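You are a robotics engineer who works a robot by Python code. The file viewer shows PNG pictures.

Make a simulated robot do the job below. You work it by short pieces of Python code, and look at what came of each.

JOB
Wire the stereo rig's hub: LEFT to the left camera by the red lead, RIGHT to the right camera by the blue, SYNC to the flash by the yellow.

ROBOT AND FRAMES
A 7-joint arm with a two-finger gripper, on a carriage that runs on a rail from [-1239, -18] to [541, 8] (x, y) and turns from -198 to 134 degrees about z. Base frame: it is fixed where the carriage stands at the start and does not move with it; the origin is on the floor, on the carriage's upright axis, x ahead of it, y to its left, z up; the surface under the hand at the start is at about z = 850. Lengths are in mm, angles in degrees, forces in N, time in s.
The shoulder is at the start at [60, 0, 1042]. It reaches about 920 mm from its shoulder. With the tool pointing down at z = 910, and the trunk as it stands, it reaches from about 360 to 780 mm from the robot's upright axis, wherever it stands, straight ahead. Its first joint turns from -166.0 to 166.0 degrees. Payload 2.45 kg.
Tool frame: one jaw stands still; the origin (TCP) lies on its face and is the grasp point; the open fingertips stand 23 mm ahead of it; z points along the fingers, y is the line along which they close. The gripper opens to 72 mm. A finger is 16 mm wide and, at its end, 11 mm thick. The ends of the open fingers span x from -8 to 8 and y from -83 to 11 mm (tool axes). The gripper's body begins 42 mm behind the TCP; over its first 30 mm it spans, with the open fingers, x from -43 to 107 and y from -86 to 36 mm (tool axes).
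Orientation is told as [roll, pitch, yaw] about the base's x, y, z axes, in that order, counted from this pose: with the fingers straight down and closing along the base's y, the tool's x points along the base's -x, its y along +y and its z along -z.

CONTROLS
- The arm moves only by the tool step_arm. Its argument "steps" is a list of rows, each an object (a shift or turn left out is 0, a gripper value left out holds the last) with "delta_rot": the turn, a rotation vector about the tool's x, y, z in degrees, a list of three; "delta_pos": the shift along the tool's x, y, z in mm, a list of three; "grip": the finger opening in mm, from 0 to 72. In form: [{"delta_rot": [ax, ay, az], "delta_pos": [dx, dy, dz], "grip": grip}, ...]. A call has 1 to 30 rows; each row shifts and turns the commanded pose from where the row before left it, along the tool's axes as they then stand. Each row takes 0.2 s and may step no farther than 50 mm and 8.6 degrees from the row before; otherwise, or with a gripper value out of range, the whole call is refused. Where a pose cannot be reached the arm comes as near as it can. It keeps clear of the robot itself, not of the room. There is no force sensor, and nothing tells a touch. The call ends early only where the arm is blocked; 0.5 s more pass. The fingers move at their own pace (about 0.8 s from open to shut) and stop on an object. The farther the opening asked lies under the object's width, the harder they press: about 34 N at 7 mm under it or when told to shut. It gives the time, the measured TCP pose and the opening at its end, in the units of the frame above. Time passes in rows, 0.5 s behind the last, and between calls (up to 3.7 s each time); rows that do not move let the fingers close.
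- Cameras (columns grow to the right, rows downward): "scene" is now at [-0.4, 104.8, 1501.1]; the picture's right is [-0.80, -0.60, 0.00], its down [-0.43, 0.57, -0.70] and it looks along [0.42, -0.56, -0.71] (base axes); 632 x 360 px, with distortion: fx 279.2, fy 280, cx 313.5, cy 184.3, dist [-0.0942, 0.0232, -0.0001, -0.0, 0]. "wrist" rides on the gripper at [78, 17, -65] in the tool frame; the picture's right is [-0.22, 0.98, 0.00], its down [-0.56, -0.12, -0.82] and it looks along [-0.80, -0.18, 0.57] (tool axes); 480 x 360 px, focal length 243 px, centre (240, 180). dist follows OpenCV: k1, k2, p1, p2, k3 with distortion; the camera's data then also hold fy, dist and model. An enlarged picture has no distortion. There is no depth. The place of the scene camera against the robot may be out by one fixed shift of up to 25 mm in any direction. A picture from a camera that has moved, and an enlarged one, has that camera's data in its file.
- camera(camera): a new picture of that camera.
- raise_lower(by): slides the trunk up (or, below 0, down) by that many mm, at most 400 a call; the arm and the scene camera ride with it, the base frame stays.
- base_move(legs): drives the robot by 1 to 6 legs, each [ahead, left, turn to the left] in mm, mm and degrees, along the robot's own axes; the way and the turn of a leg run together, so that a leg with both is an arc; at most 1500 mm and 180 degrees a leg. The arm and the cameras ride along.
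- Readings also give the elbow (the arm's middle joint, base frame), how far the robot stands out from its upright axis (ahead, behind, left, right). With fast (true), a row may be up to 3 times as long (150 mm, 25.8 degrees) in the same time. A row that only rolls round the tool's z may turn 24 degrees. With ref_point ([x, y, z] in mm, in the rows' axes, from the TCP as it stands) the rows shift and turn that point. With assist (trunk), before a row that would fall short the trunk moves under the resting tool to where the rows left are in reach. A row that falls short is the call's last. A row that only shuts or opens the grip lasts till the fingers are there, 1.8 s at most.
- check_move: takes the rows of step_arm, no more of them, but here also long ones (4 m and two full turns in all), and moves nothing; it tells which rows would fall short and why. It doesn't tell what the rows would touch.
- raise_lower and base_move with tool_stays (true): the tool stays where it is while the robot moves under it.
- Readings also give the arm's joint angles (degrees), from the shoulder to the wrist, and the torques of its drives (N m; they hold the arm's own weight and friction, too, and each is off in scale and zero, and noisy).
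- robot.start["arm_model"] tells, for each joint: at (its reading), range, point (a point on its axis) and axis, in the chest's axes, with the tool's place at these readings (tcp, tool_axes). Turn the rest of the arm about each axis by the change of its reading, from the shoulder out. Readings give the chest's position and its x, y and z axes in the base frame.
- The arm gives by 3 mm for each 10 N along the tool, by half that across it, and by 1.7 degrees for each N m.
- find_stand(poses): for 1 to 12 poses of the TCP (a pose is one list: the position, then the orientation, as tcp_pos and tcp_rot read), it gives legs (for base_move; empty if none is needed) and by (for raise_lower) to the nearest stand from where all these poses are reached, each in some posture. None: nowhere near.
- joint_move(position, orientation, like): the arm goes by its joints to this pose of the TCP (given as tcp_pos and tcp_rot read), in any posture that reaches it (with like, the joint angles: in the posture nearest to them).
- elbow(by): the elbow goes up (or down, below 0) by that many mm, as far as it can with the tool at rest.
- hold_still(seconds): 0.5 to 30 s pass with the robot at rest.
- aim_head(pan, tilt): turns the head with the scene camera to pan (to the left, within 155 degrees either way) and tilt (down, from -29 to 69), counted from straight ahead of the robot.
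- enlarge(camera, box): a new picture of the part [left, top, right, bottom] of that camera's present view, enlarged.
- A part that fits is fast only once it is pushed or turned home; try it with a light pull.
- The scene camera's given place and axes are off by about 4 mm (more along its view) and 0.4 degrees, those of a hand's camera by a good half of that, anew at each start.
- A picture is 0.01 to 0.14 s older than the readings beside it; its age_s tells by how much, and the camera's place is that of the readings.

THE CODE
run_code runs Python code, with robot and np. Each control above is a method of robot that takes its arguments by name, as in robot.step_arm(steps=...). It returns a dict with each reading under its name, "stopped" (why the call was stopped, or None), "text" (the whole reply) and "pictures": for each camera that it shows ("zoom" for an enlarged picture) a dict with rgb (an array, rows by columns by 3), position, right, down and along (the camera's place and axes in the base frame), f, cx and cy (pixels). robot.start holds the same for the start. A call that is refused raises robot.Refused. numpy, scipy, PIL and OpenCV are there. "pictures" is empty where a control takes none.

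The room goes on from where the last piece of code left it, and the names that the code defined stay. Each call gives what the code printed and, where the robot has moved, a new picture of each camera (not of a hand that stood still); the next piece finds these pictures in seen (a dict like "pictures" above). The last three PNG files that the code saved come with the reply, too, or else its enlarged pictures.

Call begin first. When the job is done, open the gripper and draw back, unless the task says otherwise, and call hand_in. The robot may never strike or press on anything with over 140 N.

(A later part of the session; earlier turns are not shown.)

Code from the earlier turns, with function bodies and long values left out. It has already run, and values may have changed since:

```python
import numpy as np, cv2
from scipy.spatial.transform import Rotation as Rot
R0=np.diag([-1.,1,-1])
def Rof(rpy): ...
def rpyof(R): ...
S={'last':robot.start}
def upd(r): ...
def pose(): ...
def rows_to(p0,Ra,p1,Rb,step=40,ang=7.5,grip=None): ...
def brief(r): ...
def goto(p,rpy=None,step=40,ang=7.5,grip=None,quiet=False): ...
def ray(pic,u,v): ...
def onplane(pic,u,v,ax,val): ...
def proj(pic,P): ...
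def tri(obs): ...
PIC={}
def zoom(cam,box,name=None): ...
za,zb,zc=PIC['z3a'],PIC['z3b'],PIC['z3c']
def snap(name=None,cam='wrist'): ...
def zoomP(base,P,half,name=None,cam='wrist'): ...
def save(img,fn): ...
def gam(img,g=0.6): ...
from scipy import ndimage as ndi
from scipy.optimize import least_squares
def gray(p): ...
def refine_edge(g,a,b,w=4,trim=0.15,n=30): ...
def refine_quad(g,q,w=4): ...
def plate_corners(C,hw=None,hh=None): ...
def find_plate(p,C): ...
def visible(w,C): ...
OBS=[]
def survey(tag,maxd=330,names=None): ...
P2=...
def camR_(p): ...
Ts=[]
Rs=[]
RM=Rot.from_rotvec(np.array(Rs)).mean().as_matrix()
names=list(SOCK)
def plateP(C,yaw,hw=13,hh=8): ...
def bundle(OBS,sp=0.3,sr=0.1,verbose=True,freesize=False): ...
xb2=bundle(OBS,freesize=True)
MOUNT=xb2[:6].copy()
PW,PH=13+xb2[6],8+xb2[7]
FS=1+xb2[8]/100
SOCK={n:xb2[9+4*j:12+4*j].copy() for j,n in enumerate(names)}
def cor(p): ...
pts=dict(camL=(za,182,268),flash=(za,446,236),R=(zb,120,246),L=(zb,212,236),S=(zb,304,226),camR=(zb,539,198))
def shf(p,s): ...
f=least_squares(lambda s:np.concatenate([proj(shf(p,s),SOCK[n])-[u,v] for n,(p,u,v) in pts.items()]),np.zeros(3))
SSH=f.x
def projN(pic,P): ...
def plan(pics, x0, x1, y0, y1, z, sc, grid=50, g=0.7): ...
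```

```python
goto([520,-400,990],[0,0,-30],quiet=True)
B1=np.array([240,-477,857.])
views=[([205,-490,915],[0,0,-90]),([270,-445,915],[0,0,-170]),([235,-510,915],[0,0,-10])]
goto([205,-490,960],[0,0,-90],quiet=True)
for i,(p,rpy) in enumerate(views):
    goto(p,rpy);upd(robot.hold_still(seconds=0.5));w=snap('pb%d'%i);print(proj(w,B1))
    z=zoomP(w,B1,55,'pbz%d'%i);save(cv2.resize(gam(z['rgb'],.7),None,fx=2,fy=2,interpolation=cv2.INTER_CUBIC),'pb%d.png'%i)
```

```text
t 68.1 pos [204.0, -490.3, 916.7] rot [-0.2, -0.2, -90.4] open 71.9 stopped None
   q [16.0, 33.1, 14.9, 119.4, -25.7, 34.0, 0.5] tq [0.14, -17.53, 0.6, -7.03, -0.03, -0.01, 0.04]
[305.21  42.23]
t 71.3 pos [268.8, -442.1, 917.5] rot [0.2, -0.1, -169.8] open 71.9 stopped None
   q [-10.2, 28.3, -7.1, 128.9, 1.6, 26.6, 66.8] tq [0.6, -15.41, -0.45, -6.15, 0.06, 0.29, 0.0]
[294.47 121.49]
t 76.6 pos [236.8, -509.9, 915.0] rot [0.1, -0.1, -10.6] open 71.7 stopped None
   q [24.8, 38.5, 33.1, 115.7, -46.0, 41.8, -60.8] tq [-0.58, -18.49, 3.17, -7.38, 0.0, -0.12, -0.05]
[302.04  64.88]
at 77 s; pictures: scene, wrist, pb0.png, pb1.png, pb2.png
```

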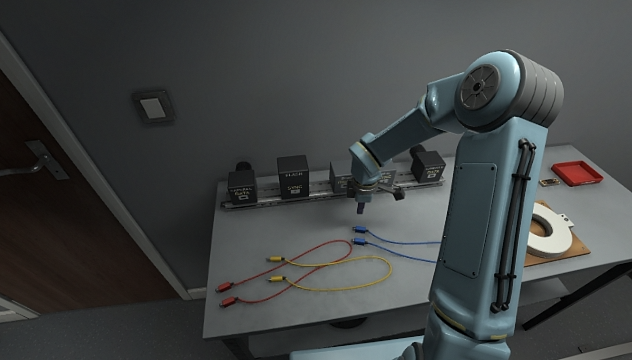

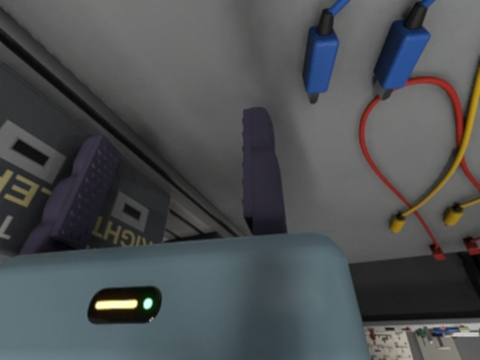

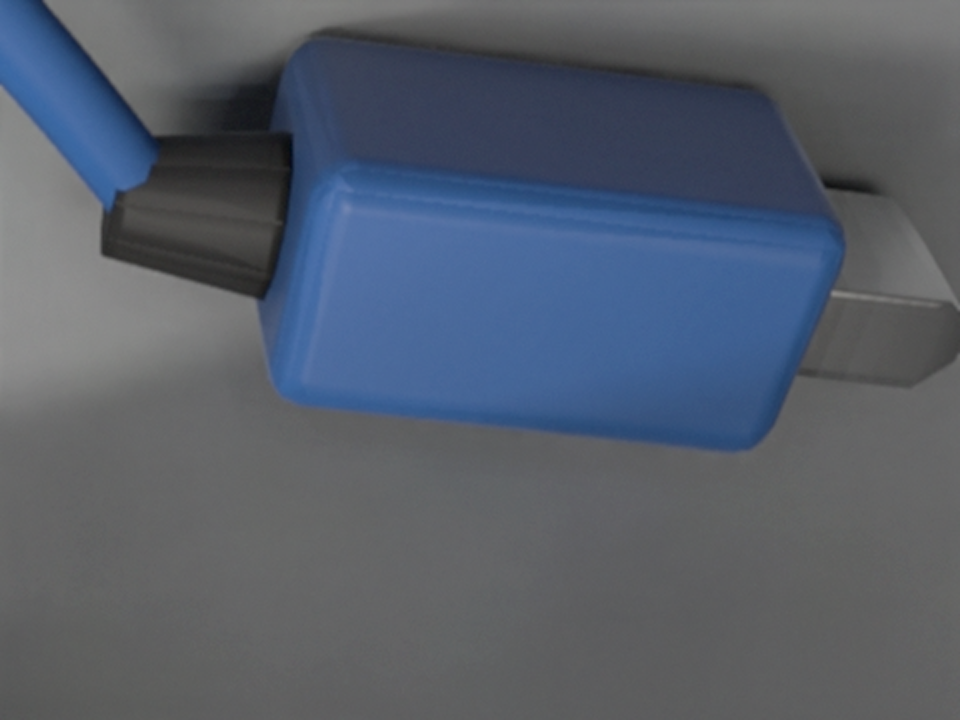

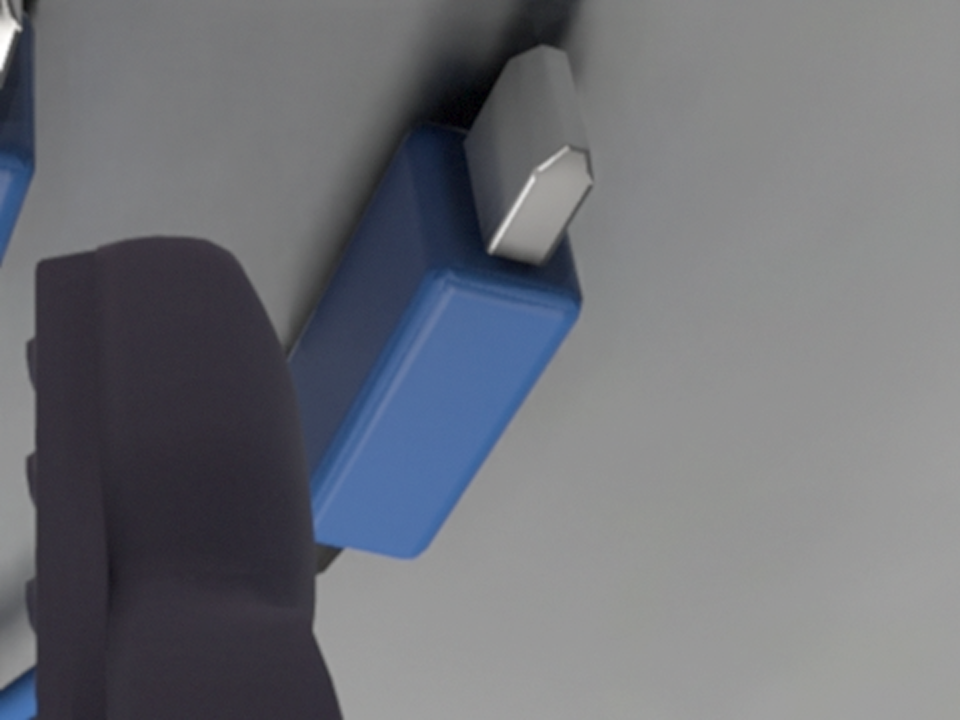

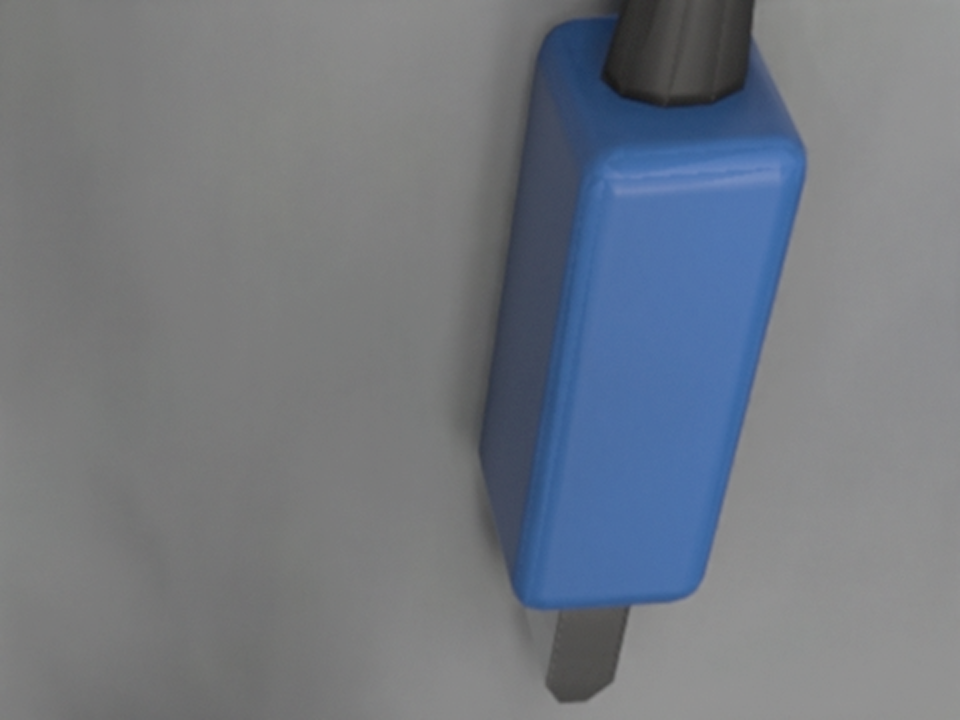

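```python
r=goto([236,-450,950])
# rig model (boxes: x0,x1,y0,y1,z0,z1), refined from pictures below
cw=cor(PIC['w4'])
for nm,(pp,uv) in dict(hubTL=(cor(PIC['w5']),(421,222)),hubTL2=(cor(PIC['w4']),(352,189)),hubTR=(cor(PIC['w4']),(209,206))).items(): print(nm,onplane(pp,*uv,1,-596.5))
sa,sb=shf(za,SSH),shf(zb,SSH)
for nm,(pp,uv,y) in dict(camL_tl=(sa,(99,220),-591.5),camL_tr=(sa,(240,208),-592),camL_bl=(sa,(124,305),-591.5),fl_tl=(sa,(359,143),-593.5),fl_tr=(sa,(515,128),-594),hub_tl=(sb,(70,203),-596),hub_tr=(sb,(366,170),-598),camR_tl=(sb,(503,152),-599.5),camR_tr=(sb,(611,143),-600)).items(): print(nm,onplane(pp,*uv,1,y))
ims=[gam(PIC[k]['rgb'],.45) for k in ['a1_R','b2_L','b12_camL','a5_camR']]
save(np.vstack([np.hstack([cv2.resize(i[70:290,120:360],None,fx=2.5,fy=2.5,interpolation=cv2.INTER_CUBIC) for i in ims[:2]]),np.hstack([cv2.resize(i[70:290,120:360],None,fx=2.5,fy=2.5,interpolation=cv2.INTER_CUBIC) for i in ims[2:]])]),'holes.png')
```

```text
t 77.9 pos [236.1, -451.5, 948.7] rot [0.0, 0.0, -10.3] open 72.0 stopped None
   q [30.8, 29.6, 38.1, 126.2, -43.3, 39.8, -60.7] tq [-0.25, -15.33, 2.71, -6.89, 0.12, 0.01, -0.03]
hubTL [ 295.28 -596.5   953.58]
hubTL2 [ 295.37 -596.5   952.8 ]
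hubTR [ 111.76 -596.5   954.66]
camL_tl [ 599.46 -591.5   951.34]
camL_tr [ 523.68 -592.    949.98]
camL_bl [ 600.54 -591.5   880.68]
fl_tl [ 454.76 -593.5   988.87]
fl_tr [ 370.37 -594.    989.15]
hub_tl [ 295.57 -596.    953.58]
hub_tr [ 109.75 -598.    956.42]
camR_tl [  21.38 -599.5   959.59]
camR_tr [ -50.4  -600.    958.33]
at 78 s; pictures: scene, wrist, holes.png
```

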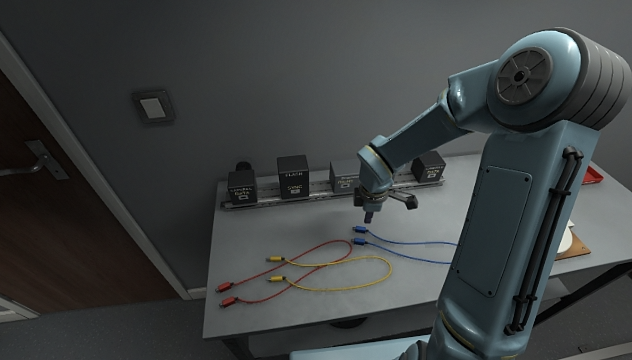

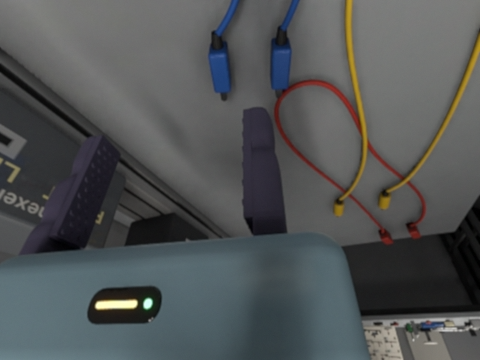

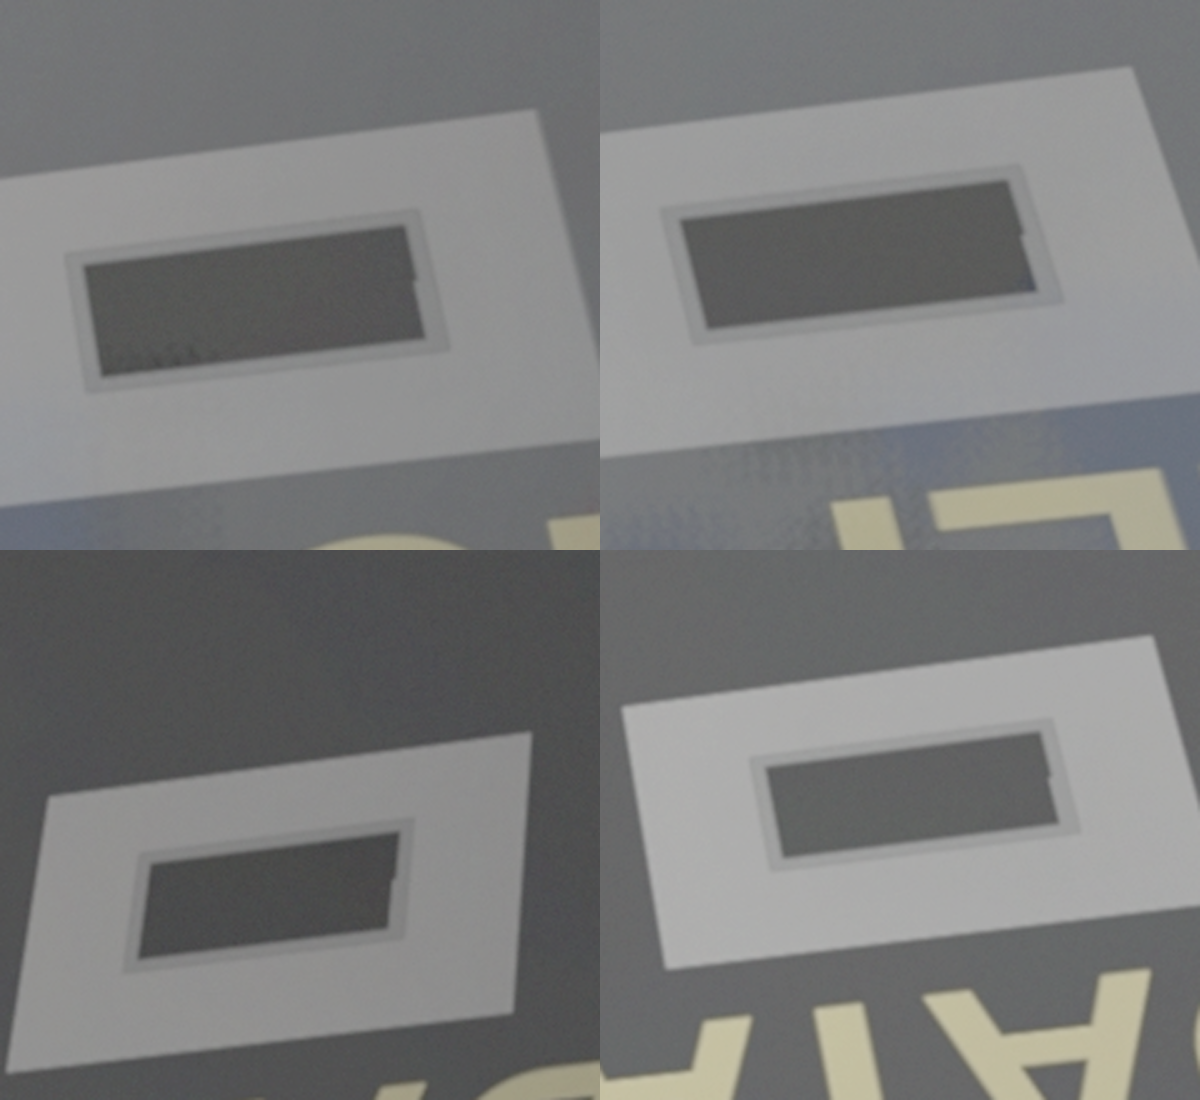

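```python
def colmask(p,col):
    a=cv2.GaussianBlur(p['rgb'].astype(np.float32),(0,0),1.0)+4;R_,G_,B_=a[...,0],a[...,1],a[...,2];s=R_+G_+B_
    if col=='b': m=((B_-R_)/s>0.075)&((B_-G_)/s>0.035)&(G_>R_)
    if col=='r': m=((R_-G_)/s>0.12)&((G_-B_)/s<0.1)
    if col=='y': m=((G_-B_)/s>0.11)&((R_-B_)/s>0.16)
    return cv2.morphologyEx(m.astype(np.uint8),cv2.MORPH_OPEN,np.ones((3,3)))
def bpts(p,col,stride=3):
    m=colmask(p,col);cs,_=cv2.findContours(m,cv2.RETR_EXTERNAL,cv2.CHAIN_APPROX_NONE)
    cs=[c[:,0] for c in cs if len(c)>80]
    if not cs: return np.zeros((0,2))
    P=np.concatenate(cs)[::stride].astype(float);H,W=m.shape
    return P[(P[:,0]>2)&(P[:,0]<W-3)&(P[:,1]>2)&(P[:,1]<H-3)]
def rays(p,P):
    d=p['along'][None]+((P[:,0]-p['cx'])/p['f'])[:,None]*p['right']+((P[:,1]-p['cy'])/p['f'])[:,None]*p['down']
    return d/np.linalg.norm(d,axis=1)[:,None]
def sdf_box(X,dim):
    L,W,H,r=dim;q=np.abs(X)-(np.array([L,W,H])/2-r);return np.linalg.norm(np.maximum(q,0),axis=-1)+np.minimum(q.max(-1),0)-r
def sdf_cyl(X,dim):
    L,D,_,r=dim;q=np.stack([np.abs(X[...,0])-(L/2-r),np.hypot(X[...,1],X[...,2])-(D/2-r)],-1);return np.linalg.norm(np.maximum(q,0),axis=-1)+np.minimum(q.max(-1),0)-r
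def raymin(o,d,C,Rp,dim,sdf):
    o=(o-C)@Rp;d=d@Rp;t0=-(d@o);lo=t0-25;hi=t0+25;gr=0.618034
    for i in range(26):
        a=hi-gr*(hi-lo);b=lo+gr*(hi-lo);m=sdf(o+d*a[:,None],dim)<sdf(o+d*b[:,None],dim);hi=np.where(m,b,hi);lo=np.where(m,lo,a)
    return sdf(o+d*((lo+hi)/2)[:,None],dim)
def Rpl(rpy): return Rot.from_euler('xyz',rpy,degrees=True).as_matrix()  # plug frame: x to the tip, y wide, z thin
def hullpts(dim,kind):
    L,W,H,r=dim;u=np.array([[np.cos(a)*np.cos(b),np.cos(a)*np.sin(b),np.sin(a)] for a in np.linspace(-1.57,1.57,9) for b in np.linspace(0,6.28,17)])
    if kind=='box': c=np.array([[sx*(L/2-r),sy*(W/2-r),sz*(H/2-r)] for sx in(-1,1) for sy in(-1,1) for sz in(-1,1)])
    else: c=np.array([[sx*(L/2-r),(W/2-r)*np.cos(a),(W/2-r)*np.sin(a)] for sx in(-1,1) for a in np.linspace(0,6.28,37)])
    return (c[:,None]+r*u[None]).reshape(-1,3)
def drawplug(p,C,Rp,dim,kind='box',pts=None,tip=None,k=2,img=None):
    im=cv2.resize(gam(p['rgb'],.65),None,fx=k,fy=k,interpolation=cv2.INTER_CUBIC) if img is None else img
    def px(X): u,v,_=projN(p,X);return (np.c_[u,v]+.5)*k-.5
    h=cv2.convexHull((px(C+hullpts(dim,kind)@Rp.T)*16).astype(np.int32));cv2.polylines(im,[h],True,(0,255,0),1,cv2.LINE_AA,4)
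    if pts is not None:
        for q in pts: cv2.circle(im,tuple(((q+.5)*k-.5).round().astype(int).tolist()),1,(255,255,255),-1)
    if tip is not None:
        for ln in tip: cv2.polylines(im,[(px(C+np.array(ln)@Rp.T)*16).astype(np.int32)],False,(255,0,255),1,cv2.LINE_AA,4)
    return im
zs=[cor(PIC['pbz%d'%i]) for i in range(3)];Ps=[bpts(z,'b') for z in zs]
Ps[1]=Ps[1][Ps[1][:,0]>60];Ps[2]=Ps[2][Ps[2][:,0]<470]
Ds=[rays(z,P) for z,P in zip(zs,Ps)]
def res(x):
    out=[raymin(z['position']+x[10+3*i:13+3*i],D,x[:3],Rpl(x[3:6]),x[6:10],sdf_box) for i,(z,D) in enumerate(zip(zs,Ds))]
    return np.r_[np.concatenate(out)/0.15,x[10:]/0.25]
x=np.r_[238,-473,860,90,0,-10,27,18,11,1.5,np.zeros(9)]
for fs in (15,5,1.5,0.7):
    s=least_squares(res,x,loss='cauchy',f_scale=fs,diff_step=None,x_scale=1.0);x=s.x
print(x,np.median(np.abs(res(x)))*.15);xB=x.copy()
for i in range(3): save(drawplug(shf(zs[i],x[10+3*i:13+3*i]),x[:3],Rpl(x[3:6]),x[6:10],pts=Ps[i]),'fit%d.png'%i)
```

```text
[  239.69  -471.32   860.82    89.32     1.2    -19.17    25.27    16.8     10.27 -1146.18    -0.41    -4.78    -4.65    -8.13    -2.49    -3.24     2.91
    -1.14    -2.14] 0.06141959734259217
at 78 s; pictures: fit0.png, fit1.png, fit2.png
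```

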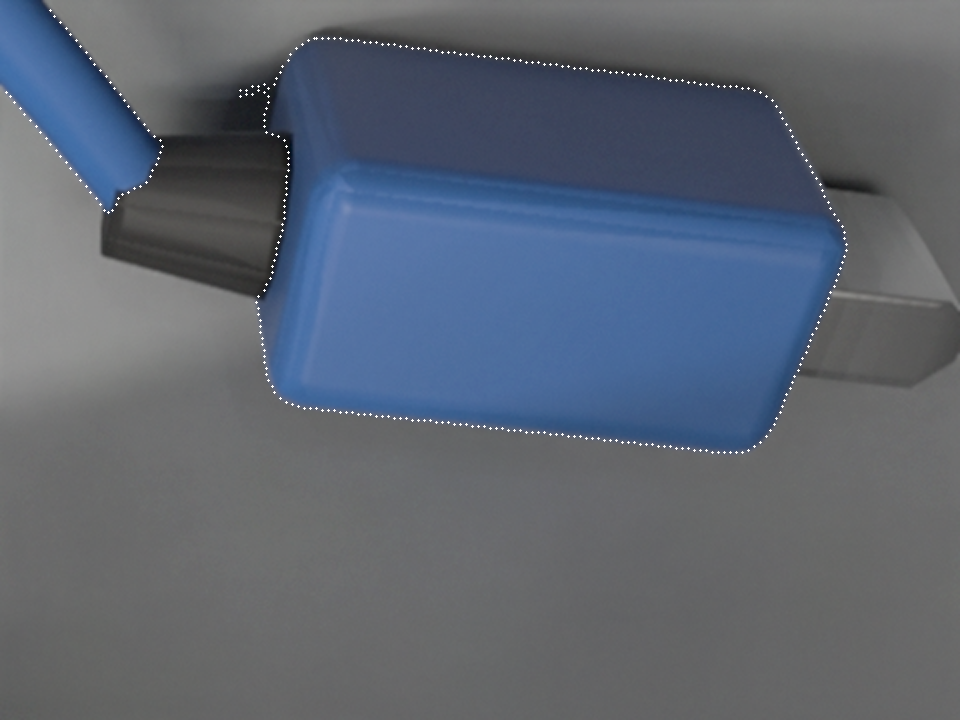

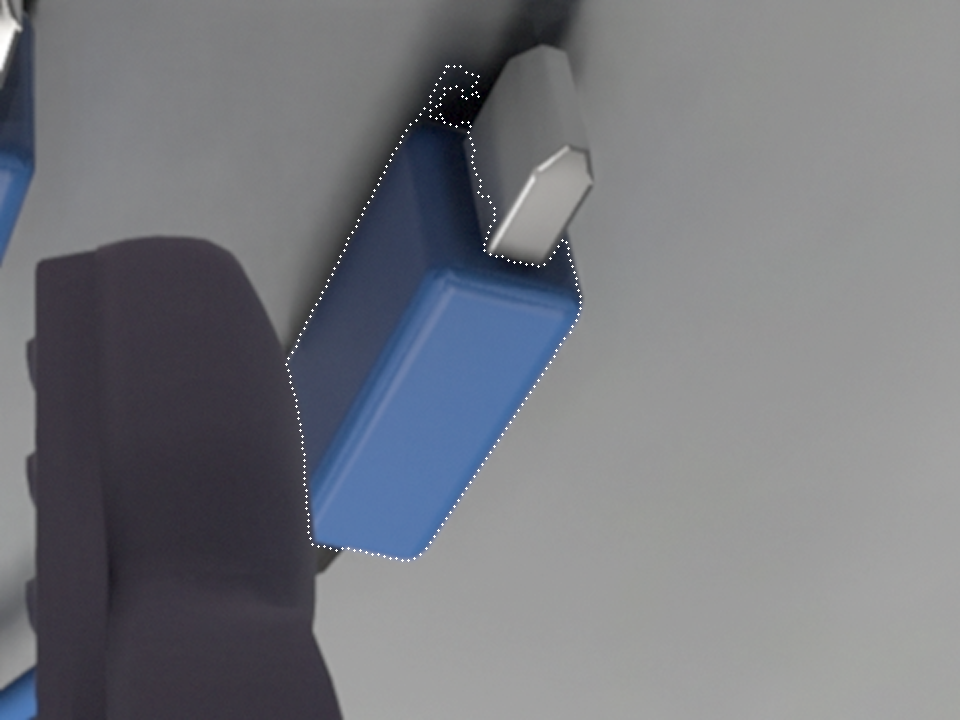

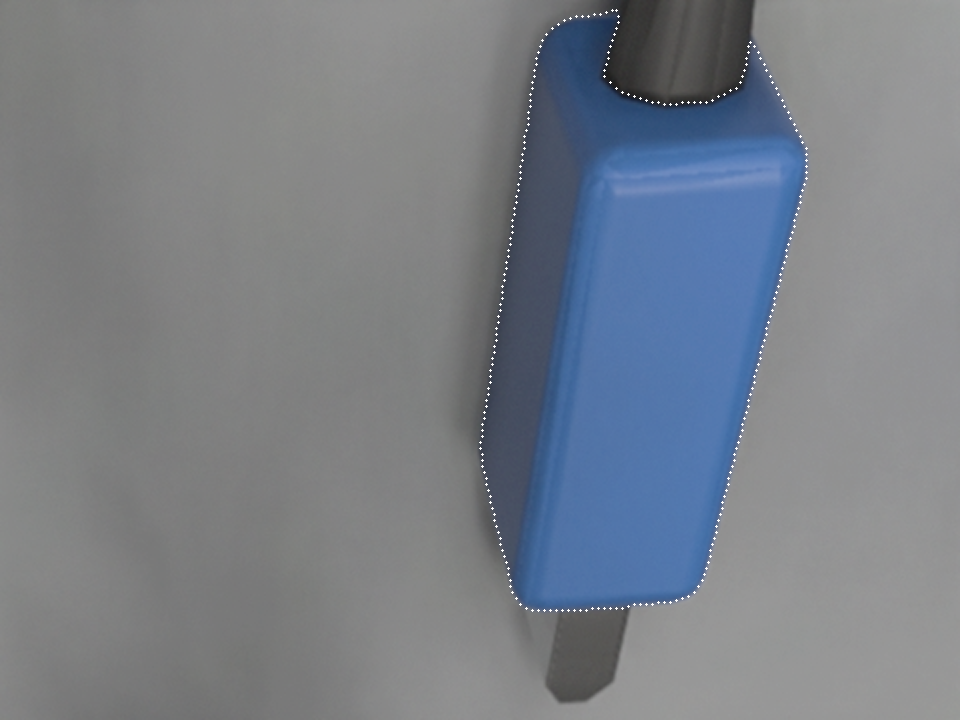

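```python
def bpts(p,col,stride=3,w=4):
    m=colmask(p,col);cs,_=cv2.findContours(m,cv2.RETR_EXTERNAL,cv2.CHAIN_APPROX_NONE)
    cs=[c[:,0] for c in cs if len(c)>80]
    if not cs: return np.zeros((0,2))
    P=np.concatenate(cs)[::stride].astype(float);H,W=m.shape
    P=P[(P[:,0]>4)&(P[:,0]<W-5)&(P[:,1]>4)&(P[:,1]<H-5)]
    mb=cv2.GaussianBlur(m.astype(np.float32),(0,0),3);gy,gx=np.gradient(mb);I=P.astype(int)
    n=-np.c_[gx[I[:,1],I[:,0]],gy[I[:,1],I[:,0]]];n/=np.linalg.norm(n,axis=1)[:,None]+1e-9
    ss=np.arange(-w-1,w/2+1.01,.25);Q=P[:,None]+ss[None,:,None]*n[:,None]
    a=cv2.GaussianBlur(p['rgb'].astype(np.float32),(0,0),.7)
    V=np.stack([ndi.map_coordinates(a[...,c],[Q[...,1],Q[...,0]],order=1,mode='nearest') for c in range(3)],-1)
    G=np.linalg.norm(np.gradient(ndi.gaussian_filter1d(V,2,axis=1,mode='nearest'),axis=1),axis=-1)
    k=G.argmax(1);ok=(k>2)&(k<len(ss)-3)&(G.max(1)>0.7)
    return (P+ss[k][:,None]*n)[ok]
def rob(e,s): return np.sign(e)*np.sqrt(np.log1p((e/s)**2))*s
Ps=[bpts(z,'b') for z in zs];Ps[1]=Ps[1][Ps[1][:,0]>60];Ps[0]=Ps[0][Ps[0][:,0]>110]
Ds=[rays(z,P) for z,P in zip(zs,Ps)]
def res(x,s):
    out=[raymin(z['position']+x[10+3*i:13+3*i],D,x[:3],Rpl(x[3:6]),x[6:10],sdf_box) for i,(z,D) in enumerate(zip(zs,Ds))]
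    return np.r_[rob(np.concatenate(out),s)/0.25,x[10:]/0.6]
x=np.r_[240,-471,861,90,0,-19,26,17,10.5,1.5,np.zeros(9)]
lb=np.full(19,-np.inf);ub=-lb;lb[9]=.3;ub[9]=3
for fs in (2,.6,.2,.08):
    s=least_squares(res,x,args=(fs,),bounds=(lb,ub));x=s.x
print(x,np.median(np.abs(res(x,9)))*.25);xB=x.copy()
for i in range(3): save(drawplug(shf(zs[i],x[10+3*i:13+3*i]),x[:3],Rpl(x[3:6]),x[6:10],pts=Ps[i]),'fit%d.png'%i)
```

```text
[ 241.21 -470.11  856.85   89.5     0.25  -19.07   27.03   17.58   11.17    0.3    -0.27    0.28   -0.6    -0.06    0.18    0.13    0.36   -0.44    0.41] 0.03776982384474927
at 78 s; pictures: fit0.png, fit1.png, fit2.png
```

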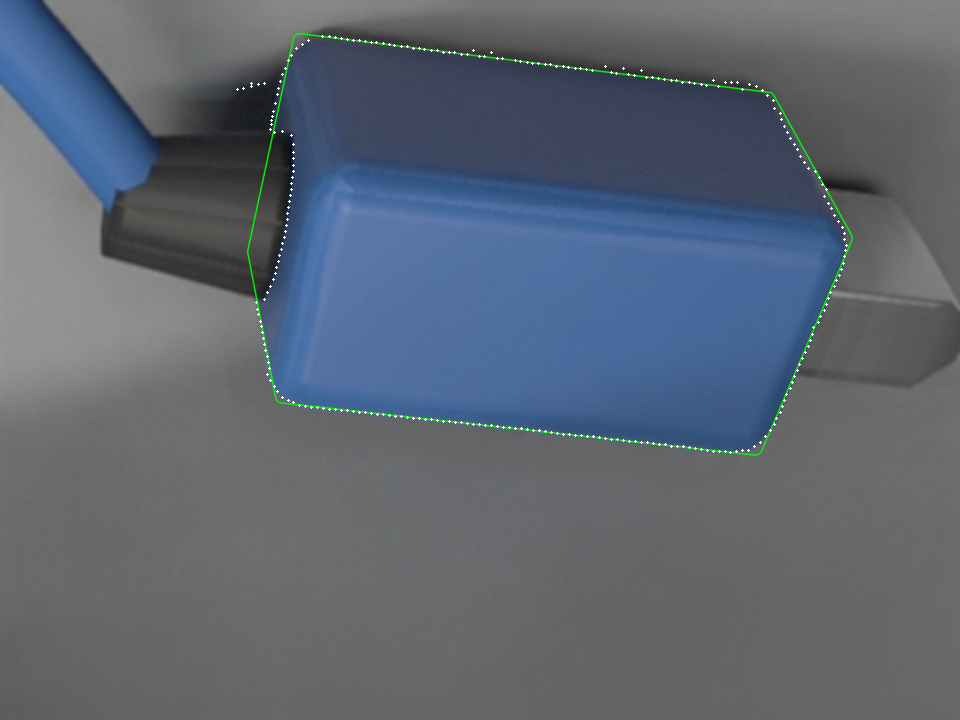

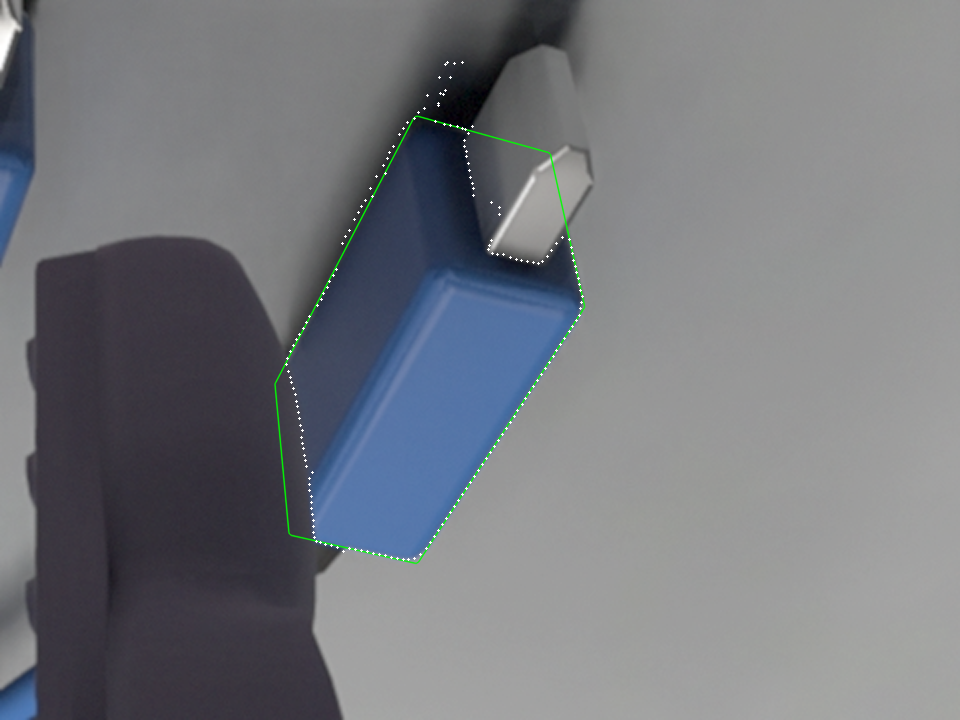

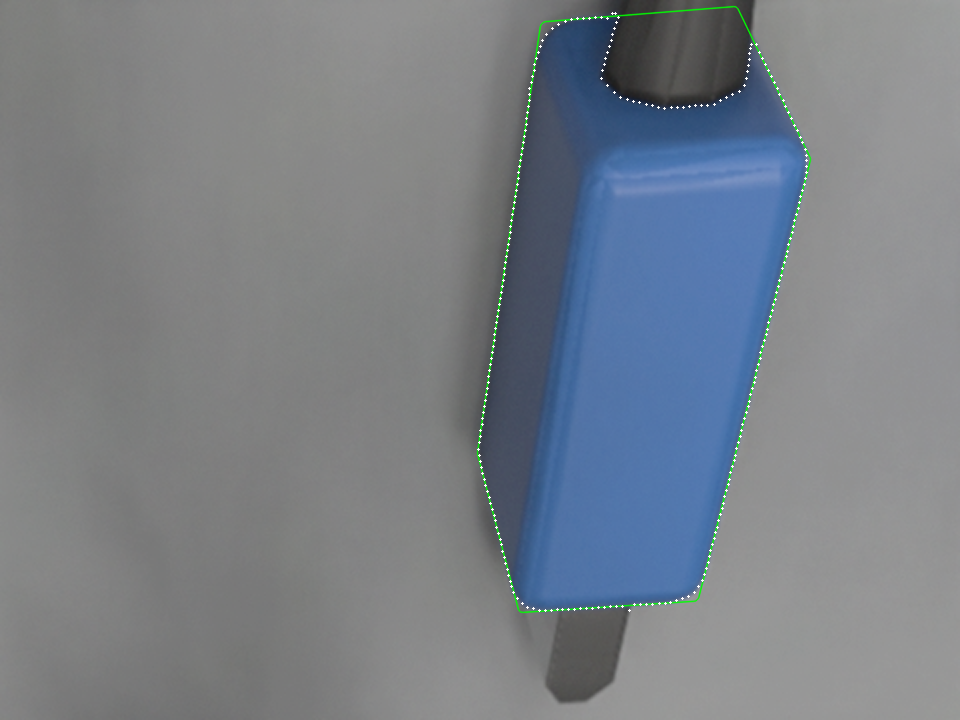

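```python
lb[9]=1.499;ub[9]=1.501;x=xB.copy();x[9]=1.5
for fs in (.6,.2,.08):
    s=least_squares(res,x,args=(fs,),bounds=(lb,ub));x=s.x
print(x,np.median(np.abs(res(x,9)))*.25);xB=x.copy()
zz=[shf(zs[i],x[10+3*i:13+3*i]) for i in range(3)]
def h(u,v): return ((u+.5)/2-.5,(v+.5)/2-.5)
Rp=Rpl(x[3:6])
for nm,obs in dict(shoulder_minusY=[(1,535,172),(2,546,683),(0,911,386)],shoulder_plusY=[(1,593,182),(2,613,682),(0,943,302)],nose_m=[(1,569,147),(2,560,702)],nose_p=[(1,587,151),(2,587,701)]).items():
    P,e=tri([(zz[i],)+h(u,v) for i,u,v in obs]);print(nm,(P-x[:3])@Rp,e)
for nm,(u,v) in dict(bot_nose_m=(543,45),bot_sh=(510,60)).items():
    o,d=ray(zz[1],*h(u,v));o=(o-x[:3])@Rp;d=d@Rp;print(nm,o+d*(-6-o[1])/d[1])
# socket opening
for o in OBS:
    if o['tag']+o['n'] in('a1R','b2L','a1S','b9flash'):
        z=cor(o['z']);g=cv2.GaussianBlur(gray(z),(0,0),1);C=SOCK[o['n']]
        H=cv2.getPerspectiveTransform(np.float32([[-PW,-PH],[PW,-PH],[PW,PH],[-PW,PH]])*20+np.float32([300,200]),o['q'].astype(np.float32))
        im=cv2.warpPerspective(g,H,(600,400),flags=cv2.WARP_INVERSE_MAP|cv2.INTER_LINEAR)
        lo,hi=im[195:205,295:305].mean(),im[195:205,100:120].mean();m=im[60:340,60:540]<lo+.4*(hi-lo);ys,xs=np.nonzero(m)
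        print(o['n'],'hole x',(np.percentile(xs,[.1,99.9])-240)/20,'z',(np.percentile(ys,[.1,99.9])-140)/20)
```

```text
[ 241.23 -470.15  856.88   89.81    0.23  -19.09   27.72   18.1    11.69    1.5    -0.28    0.37   -0.37   -0.15    0.15   -0.01    0.39   -0.49    0.36] 0.036617740724000994
shoulder_minusY [20.83  5.7   0.92] [[18.8, 2.9], [9.3, -3.5], [1.2, -14.3]]
shoulder_plusY [21.17  6.8  -0.88] [[-19.8, -2.3], [-9.4, 3.6], [-0.6, 15.5]]
nose_m [22.91  5.27  0.27] [[4.6, -0.5], [4.1, -2.4]]
nose_p [23.    6.22 -0.15] [[-5.8, 0.7], [-5.1, 3.0]]
bot_nose_m [22.79 -6.   -0.5 ]
bot_sh [21.07 -6.   -2.15]
R hole x [-6.6   6.85] z [-3.2   2.55]
S hole x [-2.6   1.95] z [-2.58  1.8 ]
L hole x [-6.5  6.9] z [-3.15  2.55]
flash hole x [-2.53  2.05] z [-2.48  1.9 ]
at 78 s; pictures: none, as the robot has not moved
```

```python
TZ=847.9;DIMB=np.array([27.8,18.05,11.8,1.5])
RIG=dict(camL=(522,602,-591,953),flash=(368,457,-593,991),hub=(107,297,-595.5,956),camR=(-57,23,-599,960),rail=(-90,640,-588,882),wall=(-2000,2000,-690,3000))
def boxpts(x0,x1,y0,y1,z0,z1,d=12):
    g=[np.linspace(a,b,max(2,int(abs(b-a)/d)+2)) for a,b in((x0,x1),(y0,y1),(z0,z1))];return np.array(np.meshgrid(*g)).reshape(3,-1).T
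def grippts(op):
    return dict(fix=np.r_[boxpts(-8,8,0,11,8,23),boxpts(-11,11,0,15,-42,8)],mov=np.r_[boxpts(-8,8,-op-11,-op,8,23),boxpts(-11,11,-op-15,-op,-42,8)],body=boxpts(-43,43,-86,36,-72,-42),upper=boxpts(-48,48,-86,50,-160,-72),cam=boxpts(50,107,-8,40,-95,-50))
def clear(p,R,op):
    best=(1e9,None)
    for part,X in grippts(op).items():
        W=p+X@R.T
        for n,(x0,x1,yf,zt) in RIG.items():
            q=np.c_[np.maximum(x0-W[:,0],W[:,0]-x1),W[:,1]-yf,W[:,2]-zt];d=(np.linalg.norm(np.maximum(q,0),axis=1)+np.minimum(q.max(1),0)).min()
            if d<best[0]: best=(round(float(d),1),part+'/'+n)
        d=W[:,2].min()-TZ+(4 if part in('fix','mov') else 0)
        if d<best[0]: best=(round(float(d),1),part+'/table')
    return best
_goto=goto
def goto(p,rpy=None,step=40,ang=7.5,grip=None,quiet=False,minc=3):
    p0,Ra=pose();Rb=Ra if rpy is None else (Rof(rpy) if np.ndim(rpy)==1 else rpy);p=np.array(p,float)
    op=max(S['last']['opening'],grip or 0);rv=Rot.from_matrix(Ra.T@Rb).as_rotvec()
    c=min((clear(p0+(p-p0)*f,Ra@Rot.from_rotvec(rv*f).as_matrix(),op) for f in np.linspace(0.1,1,14)),key=lambda t:t[0])
    if c[0]<minc: raise RuntimeError('clearance %s'%(c,))
    return _goto(p,Rb,step,ang,grip,quiet)
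def grip(g,n=1):
    r=upd(robot.step_arm(steps=[{'grip':g}]+[{}]*0));return r
def path(pts,grip=None):
    p0,R=pose();rows=[]
    for q in pts:
        q=np.array(q,float);rows.append({'delta_pos':(R.T@(q-p0)).tolist()});p0=q
    r=upd(robot.step_arm(steps=rows));brief(r);return r
def settle(): return upd(robot.hold_still(seconds=0.5))
def ey(yaw): return np.array([-np.sin(np.radians(yaw)),np.cos(np.radians(yaw)),0])
def ex(yaw): return np.array([np.cos(np.radians(yaw)),np.sin(np.radians(yaw)),0])
C=xB[:3].copy();yaw=xB[5]
grip(48)
P=C+ey(yaw)*(6+4);P[2]=TZ+23+35
goto(P,[0,0,yaw]);P[2]=TZ+23+12.5;goto(P,[0,0,yaw],step=10);brief(settle())
w=snap('t0');z=zoomP(w,C,60,'t0z')
zc_=cor(z);im=drawplug(zc_,C,Rpl(xB[3:6]),DIMB);p,R=pose()
for X in ([8,0,23],[-8,0,23],[8,11,23],[8,0,0]):
    u=(proj(zc_,p+R@X)+.5)*2;cv2.circle(im,(int(u[0]),int(u[1])),4,(255,255,0),1)
save(im,'t0.png')
```

```text
t 79.3 pos [242.4, -461.0, 904.3] rot [0.2, 0.0, -19.1] open 47.9 stopped None
   q [23.3, 34.9, 30.3, 125.5, -45.5, 33.2, -46.2] tq [-0.21, -16.88, 2.47, -6.23, 0.01, -0.06, 0.06]
t 80.2 pos [244.4, -459.3, 884.8] rot [0.2, 0.1, -19.0] open 47.9 stopped None
   q [20.7, 37.0, 27.3, 126.1, -47.3, 29.6, -42.5] tq [0.34, -17.65, 2.19, -5.43, 0.05, -0.11, 0.04]
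t 80.7 pos [244.4, -459.3, 885.0] rot [0.2, 0.1, -19.0] open 47.9 stopped None
   q [20.7, 37.0, 27.3, 126.1, -47.3, 29.6, -42.5] tq [0.38, -17.51, 2.32, -5.78, 0.08, -0.01, 0.01]
at 81 s; pictures: scene, wrist, t0.png
```

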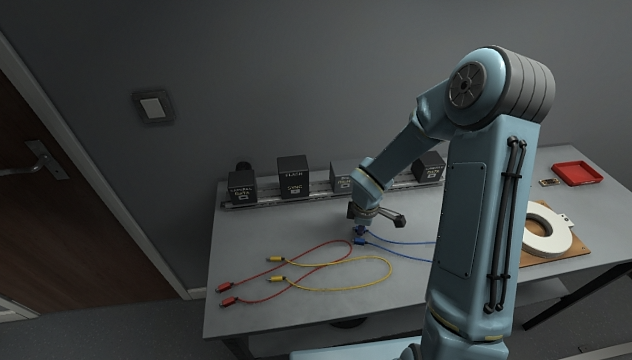

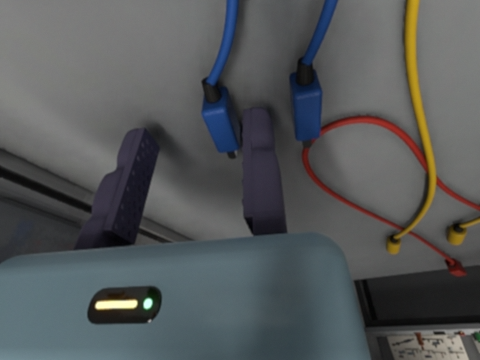

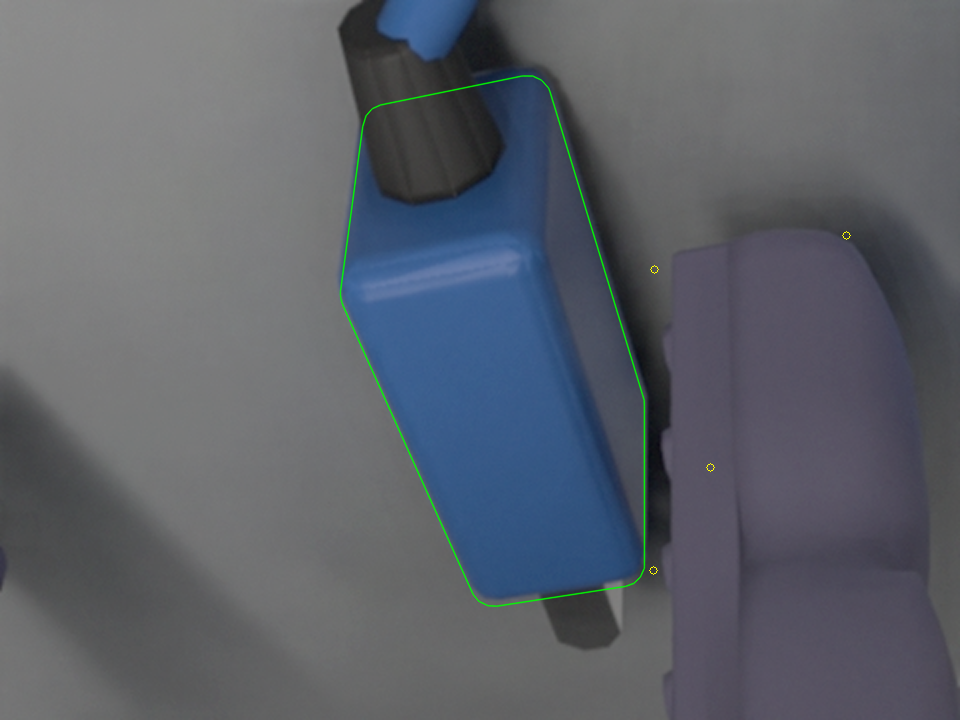

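```python
def rel(ds):  # list of base-frame increments
    p0,R=pose();r=upd(robot.step_arm(steps=[{'delta_pos':(R.T@np.array(d,float)).tolist()} for d in ds]));brief(r);return r
e=-ey(yaw);up=np.array([0,0,1.])
arc=[(2.7,-.5),(2.7,-.5),(2.6,1.7),(2.9,1.3),(3.1,.8),(3.2,.3),(3.2,-.2),(2,-.5)]
rel([e*a+up*b for a,b in arc]);rel([up*10,up*10-e*3]);w=snap('t1');z=zoomP(w,C+e*15,70,'t1z')
```

```text
t 82.6 pos [237.8, -482.0, 886.3] rot [0.3, 0.1, -19.0] open 47.9 stopped None
   q [21.8, 38.6, 28.5, 121.7, -46.7, 33.4, -46.3] tq [-0.12, -17.66, 2.44, -6.18, 0.0, -0.12, 0.07]
t 83.4 pos [239.9, -478.8, 907.5] rot [0.2, 0.1, -19.0] open 47.9 stopped None
   q [23.5, 36.0, 30.7, 122.1, -45.0, 35.9, -48.9] tq [0.4, -17.23, 2.82, -6.5, 0.17, 0.04, -0.01]
at 83 s; pictures: scene, wrist, 149_zoom.png
```

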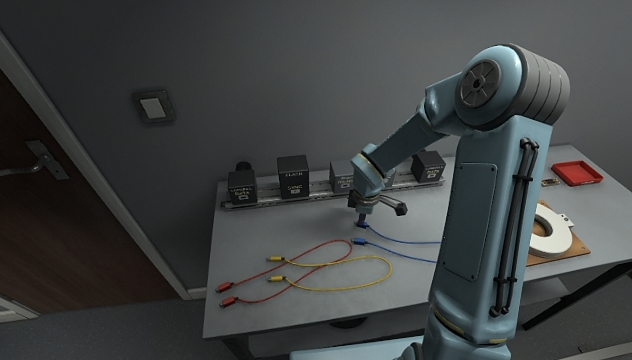

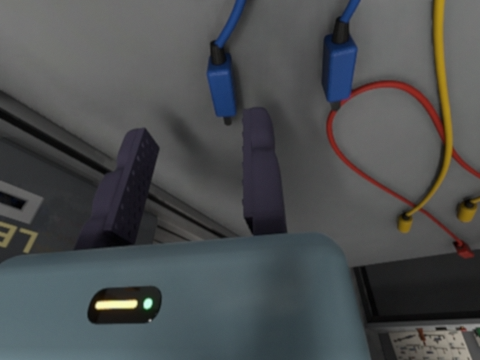

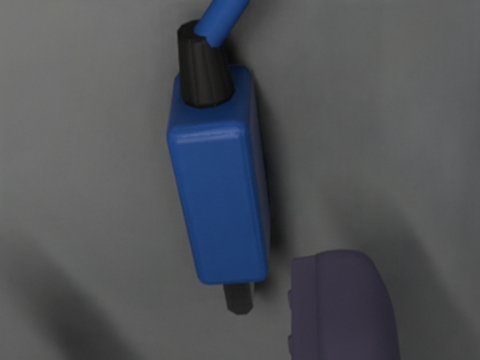

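```python
def fitplug(zs,col,C0,rpy0,dim=None,kind='box',sig=(20,20,1.0,10,2,20),show=None,near=3,scales=(3,1,.4,.15,.08),Rbase=None):
    dim=DIMB if dim is None else dim;sdf=sdf_box if kind=='box' else sdf_cyl
    zs=zs if isinstance(zs,list) else [zs];Ps=[bpts(z,col) for z in zs];Ds=[rays(z,P) for z,P in zip(zs,Ps)]
    Rb=np.eye(3) if Rbase is None else Rbase
    x0=np.r_[C0,rpy0].astype(float);x=x0.copy();sig=np.array(sig,float)
    def dist(x): return [raymin(z['position'],D,x[:3],Rb@Rpl(x[3:6]),dim,sdf) for z,D in zip(zs,Ds)]
    keep=[np.abs(d)<near*3 for d in dist(x)];Ps=[P[k] for P,k in zip(Ps,keep)];Ds=[D[k] for D,k in zip(Ds,keep)]
    for fs in scales:
        s=least_squares(lambda x:np.r_[rob(np.concatenate(dist(x)),fs)/max(.25,fs),(x-x0)/sig],x);x=s.x
    d=np.concatenate(dist(x));sd=np.sqrt(np.diag(np.linalg.inv(s.jac.T@s.jac)))
    print('fit',x,'sd',sd,'inl %d/%d'%((np.abs(d)<.15).sum(),len(d)))
    if show: save(drawplug(zs[0],x[:3],Rb@Rpl(x[3:6]),dim,kind,pts=Ps[0]),show)
    return x
x=fitplug(cor(PIC['t1z']),'b',C+e*17,[90,0,-19],show='f.png');xb1=x
```

```text
fit [ 234.07 -488.13  856.46   90.42    0.12  -26.24] sd [0.26 0.2  0.43 0.29 1.11 0.22] inl 157/236
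at 83 s; pictures: f.png
```

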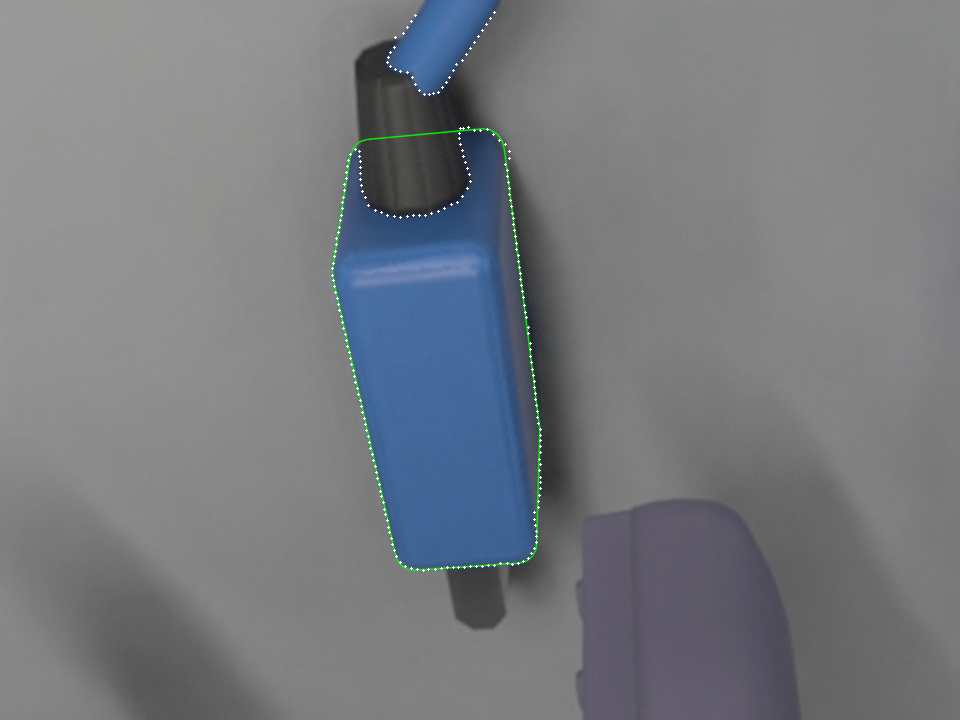

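```python
C=xb1[:3].copy();yaw=xb1[5]
grip(26)
P=C+ey(yaw)*(5.9+1.5);P[2]=TZ+23+30
goto(P,[0,0,yaw]);P[2]=TZ+23+12.5;goto(P,[0,0,yaw],step=8)
w=snap('g0');z=zoomP(w,C,50,'g0z');x=fitplug(cor(z),'b',C,[90,0,yaw],sig=(5,5,1,2,1,5));p,R=pose();print('in tool',R.T@(x[:3]-p))
```

```text
t 84.6 pos [236.6, -481.2, 902.0] rot [-0.3, 0.1, -26.4] open 26.0 stopped None
   q [22.0, 36.4, 28.1, 121.9, -43.6, 34.1, -42.3] tq [0.51, -17.54, 2.79, -6.53, 0.13, 0.05, -0.03]
t 85.6 pos [238.7, -481.6, 882.0] rot [-0.3, 0.1, -26.3] open 26.0 stopped None
   q [19.9, 38.5, 25.7, 122.2, -45.0, 31.1, -39.4] tq [0.19, -18.62, 2.38, -6.05, 0.07, -0.05, 0.04]
fit [ 232.75 -488.39  857.05   90.59   -0.26  -28.71] sd [0.29 0.28 0.4  0.4  0.7  0.26] inl 120/292
in tool [ 2.28 -8.6  25.  ]
at 86 s; pictures: scene, wrist, 155_zoom.png
```

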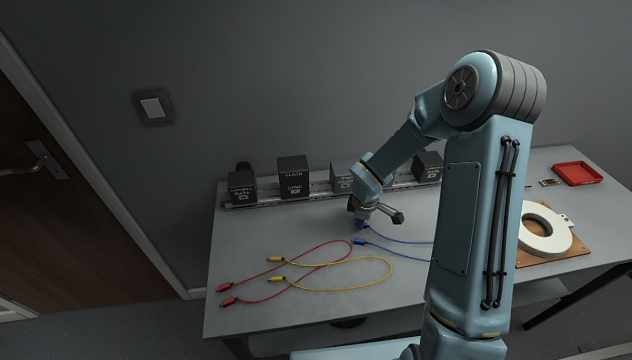

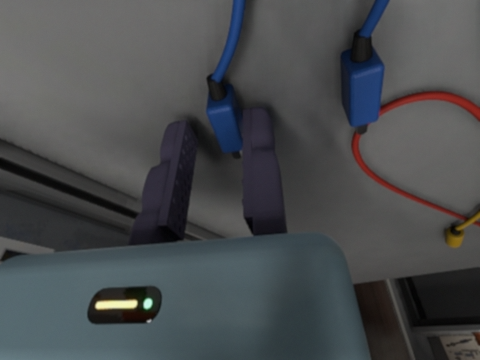

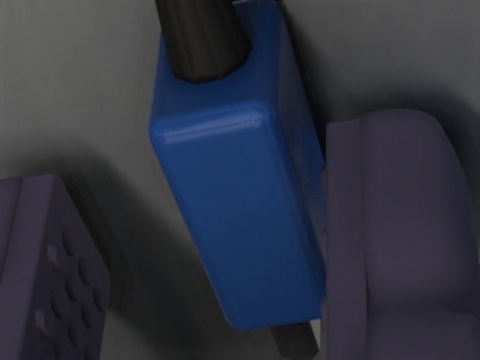

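```python
def trel(rows):  # list of tool-frame increments
    r=upd(robot.step_arm(steps=[{'delta_pos':list(map(float,d))} for d in rows]));brief(r);return r
trel([[1.5,-2,-1.3]]);r=grip(12.5+3);r=grip(5);brief(r)
rel([[0,0,8],[0,0,15],[0,0,20]])
def inhand(col,c0,rpy0,dim=None,kind='box',name='ih',sig=(4,2,3,1.5,5,1.5),half=50,show='ih.png'):
    # plug pose in the tool frame; rpy is counted from the plug lying flat under an upright tool
    w=snap(name);p,R=pose();z=cor(zoomP(w,p+R@np.array(c0,float),half,name+'z'));zt=intool(z,PIC[name+'z'])
    return fitplug(zt,col,c0,rpy0,dim,kind,sig,show=show,Rbase=R0)
TM=np.array([77.7,17.5,-64.8])
def intool(z,raw):
    q=dict(z);Rc=RM@Rot.from_rotvec(np.radians(MOUNT[3:])).as_matrix();q['position']=TM+RM@MOUNT[:3];q['right'],q['down'],q['along']=Rc.T;return q
xh=inhand('b',[1,-6,26],[90,0,0])
```

```text
t 86.0 pos [235.9, -483.1, 884.5] rot [-0.3, 0.1, -26.3] open 26.0 stopped None
   q [20.3, 38.5, 25.9, 122.0, -44.9, 31.4, -40.0] tq [0.3, -18.3, 2.69, -5.91, 0.17, 0.01, -0.02]
t 87.4 pos [235.6, -482.7, 882.7] rot [-0.3, 0.1, -26.3] open 10.8 stopped None
   q [20.4, 38.5, 26.0, 121.9, -44.9, 31.4, -40.1] tq [0.32, -17.99, 2.4, -6.0, 0.1, -0.02, 0.02]
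t 88.5 pos [236.4, -485.6, 925.3] rot [-0.3, 0.1, -26.3] open 10.8 stopped None
   q [23.9, 34.0, 30.7, 120.8, -41.6, 38.3, -46.4] tq [-0.13, -17.03, 2.67, -6.95, 0.09, 0.07, -0.03]
fit [ 0.28 -6.73 26.88 90.96  0.31 -8.29] sd [0.6  0.18 0.65 0.42 1.49 0.3 ] inl 104/323
at 88 s; pictures: scene, wrist, ih.png
```

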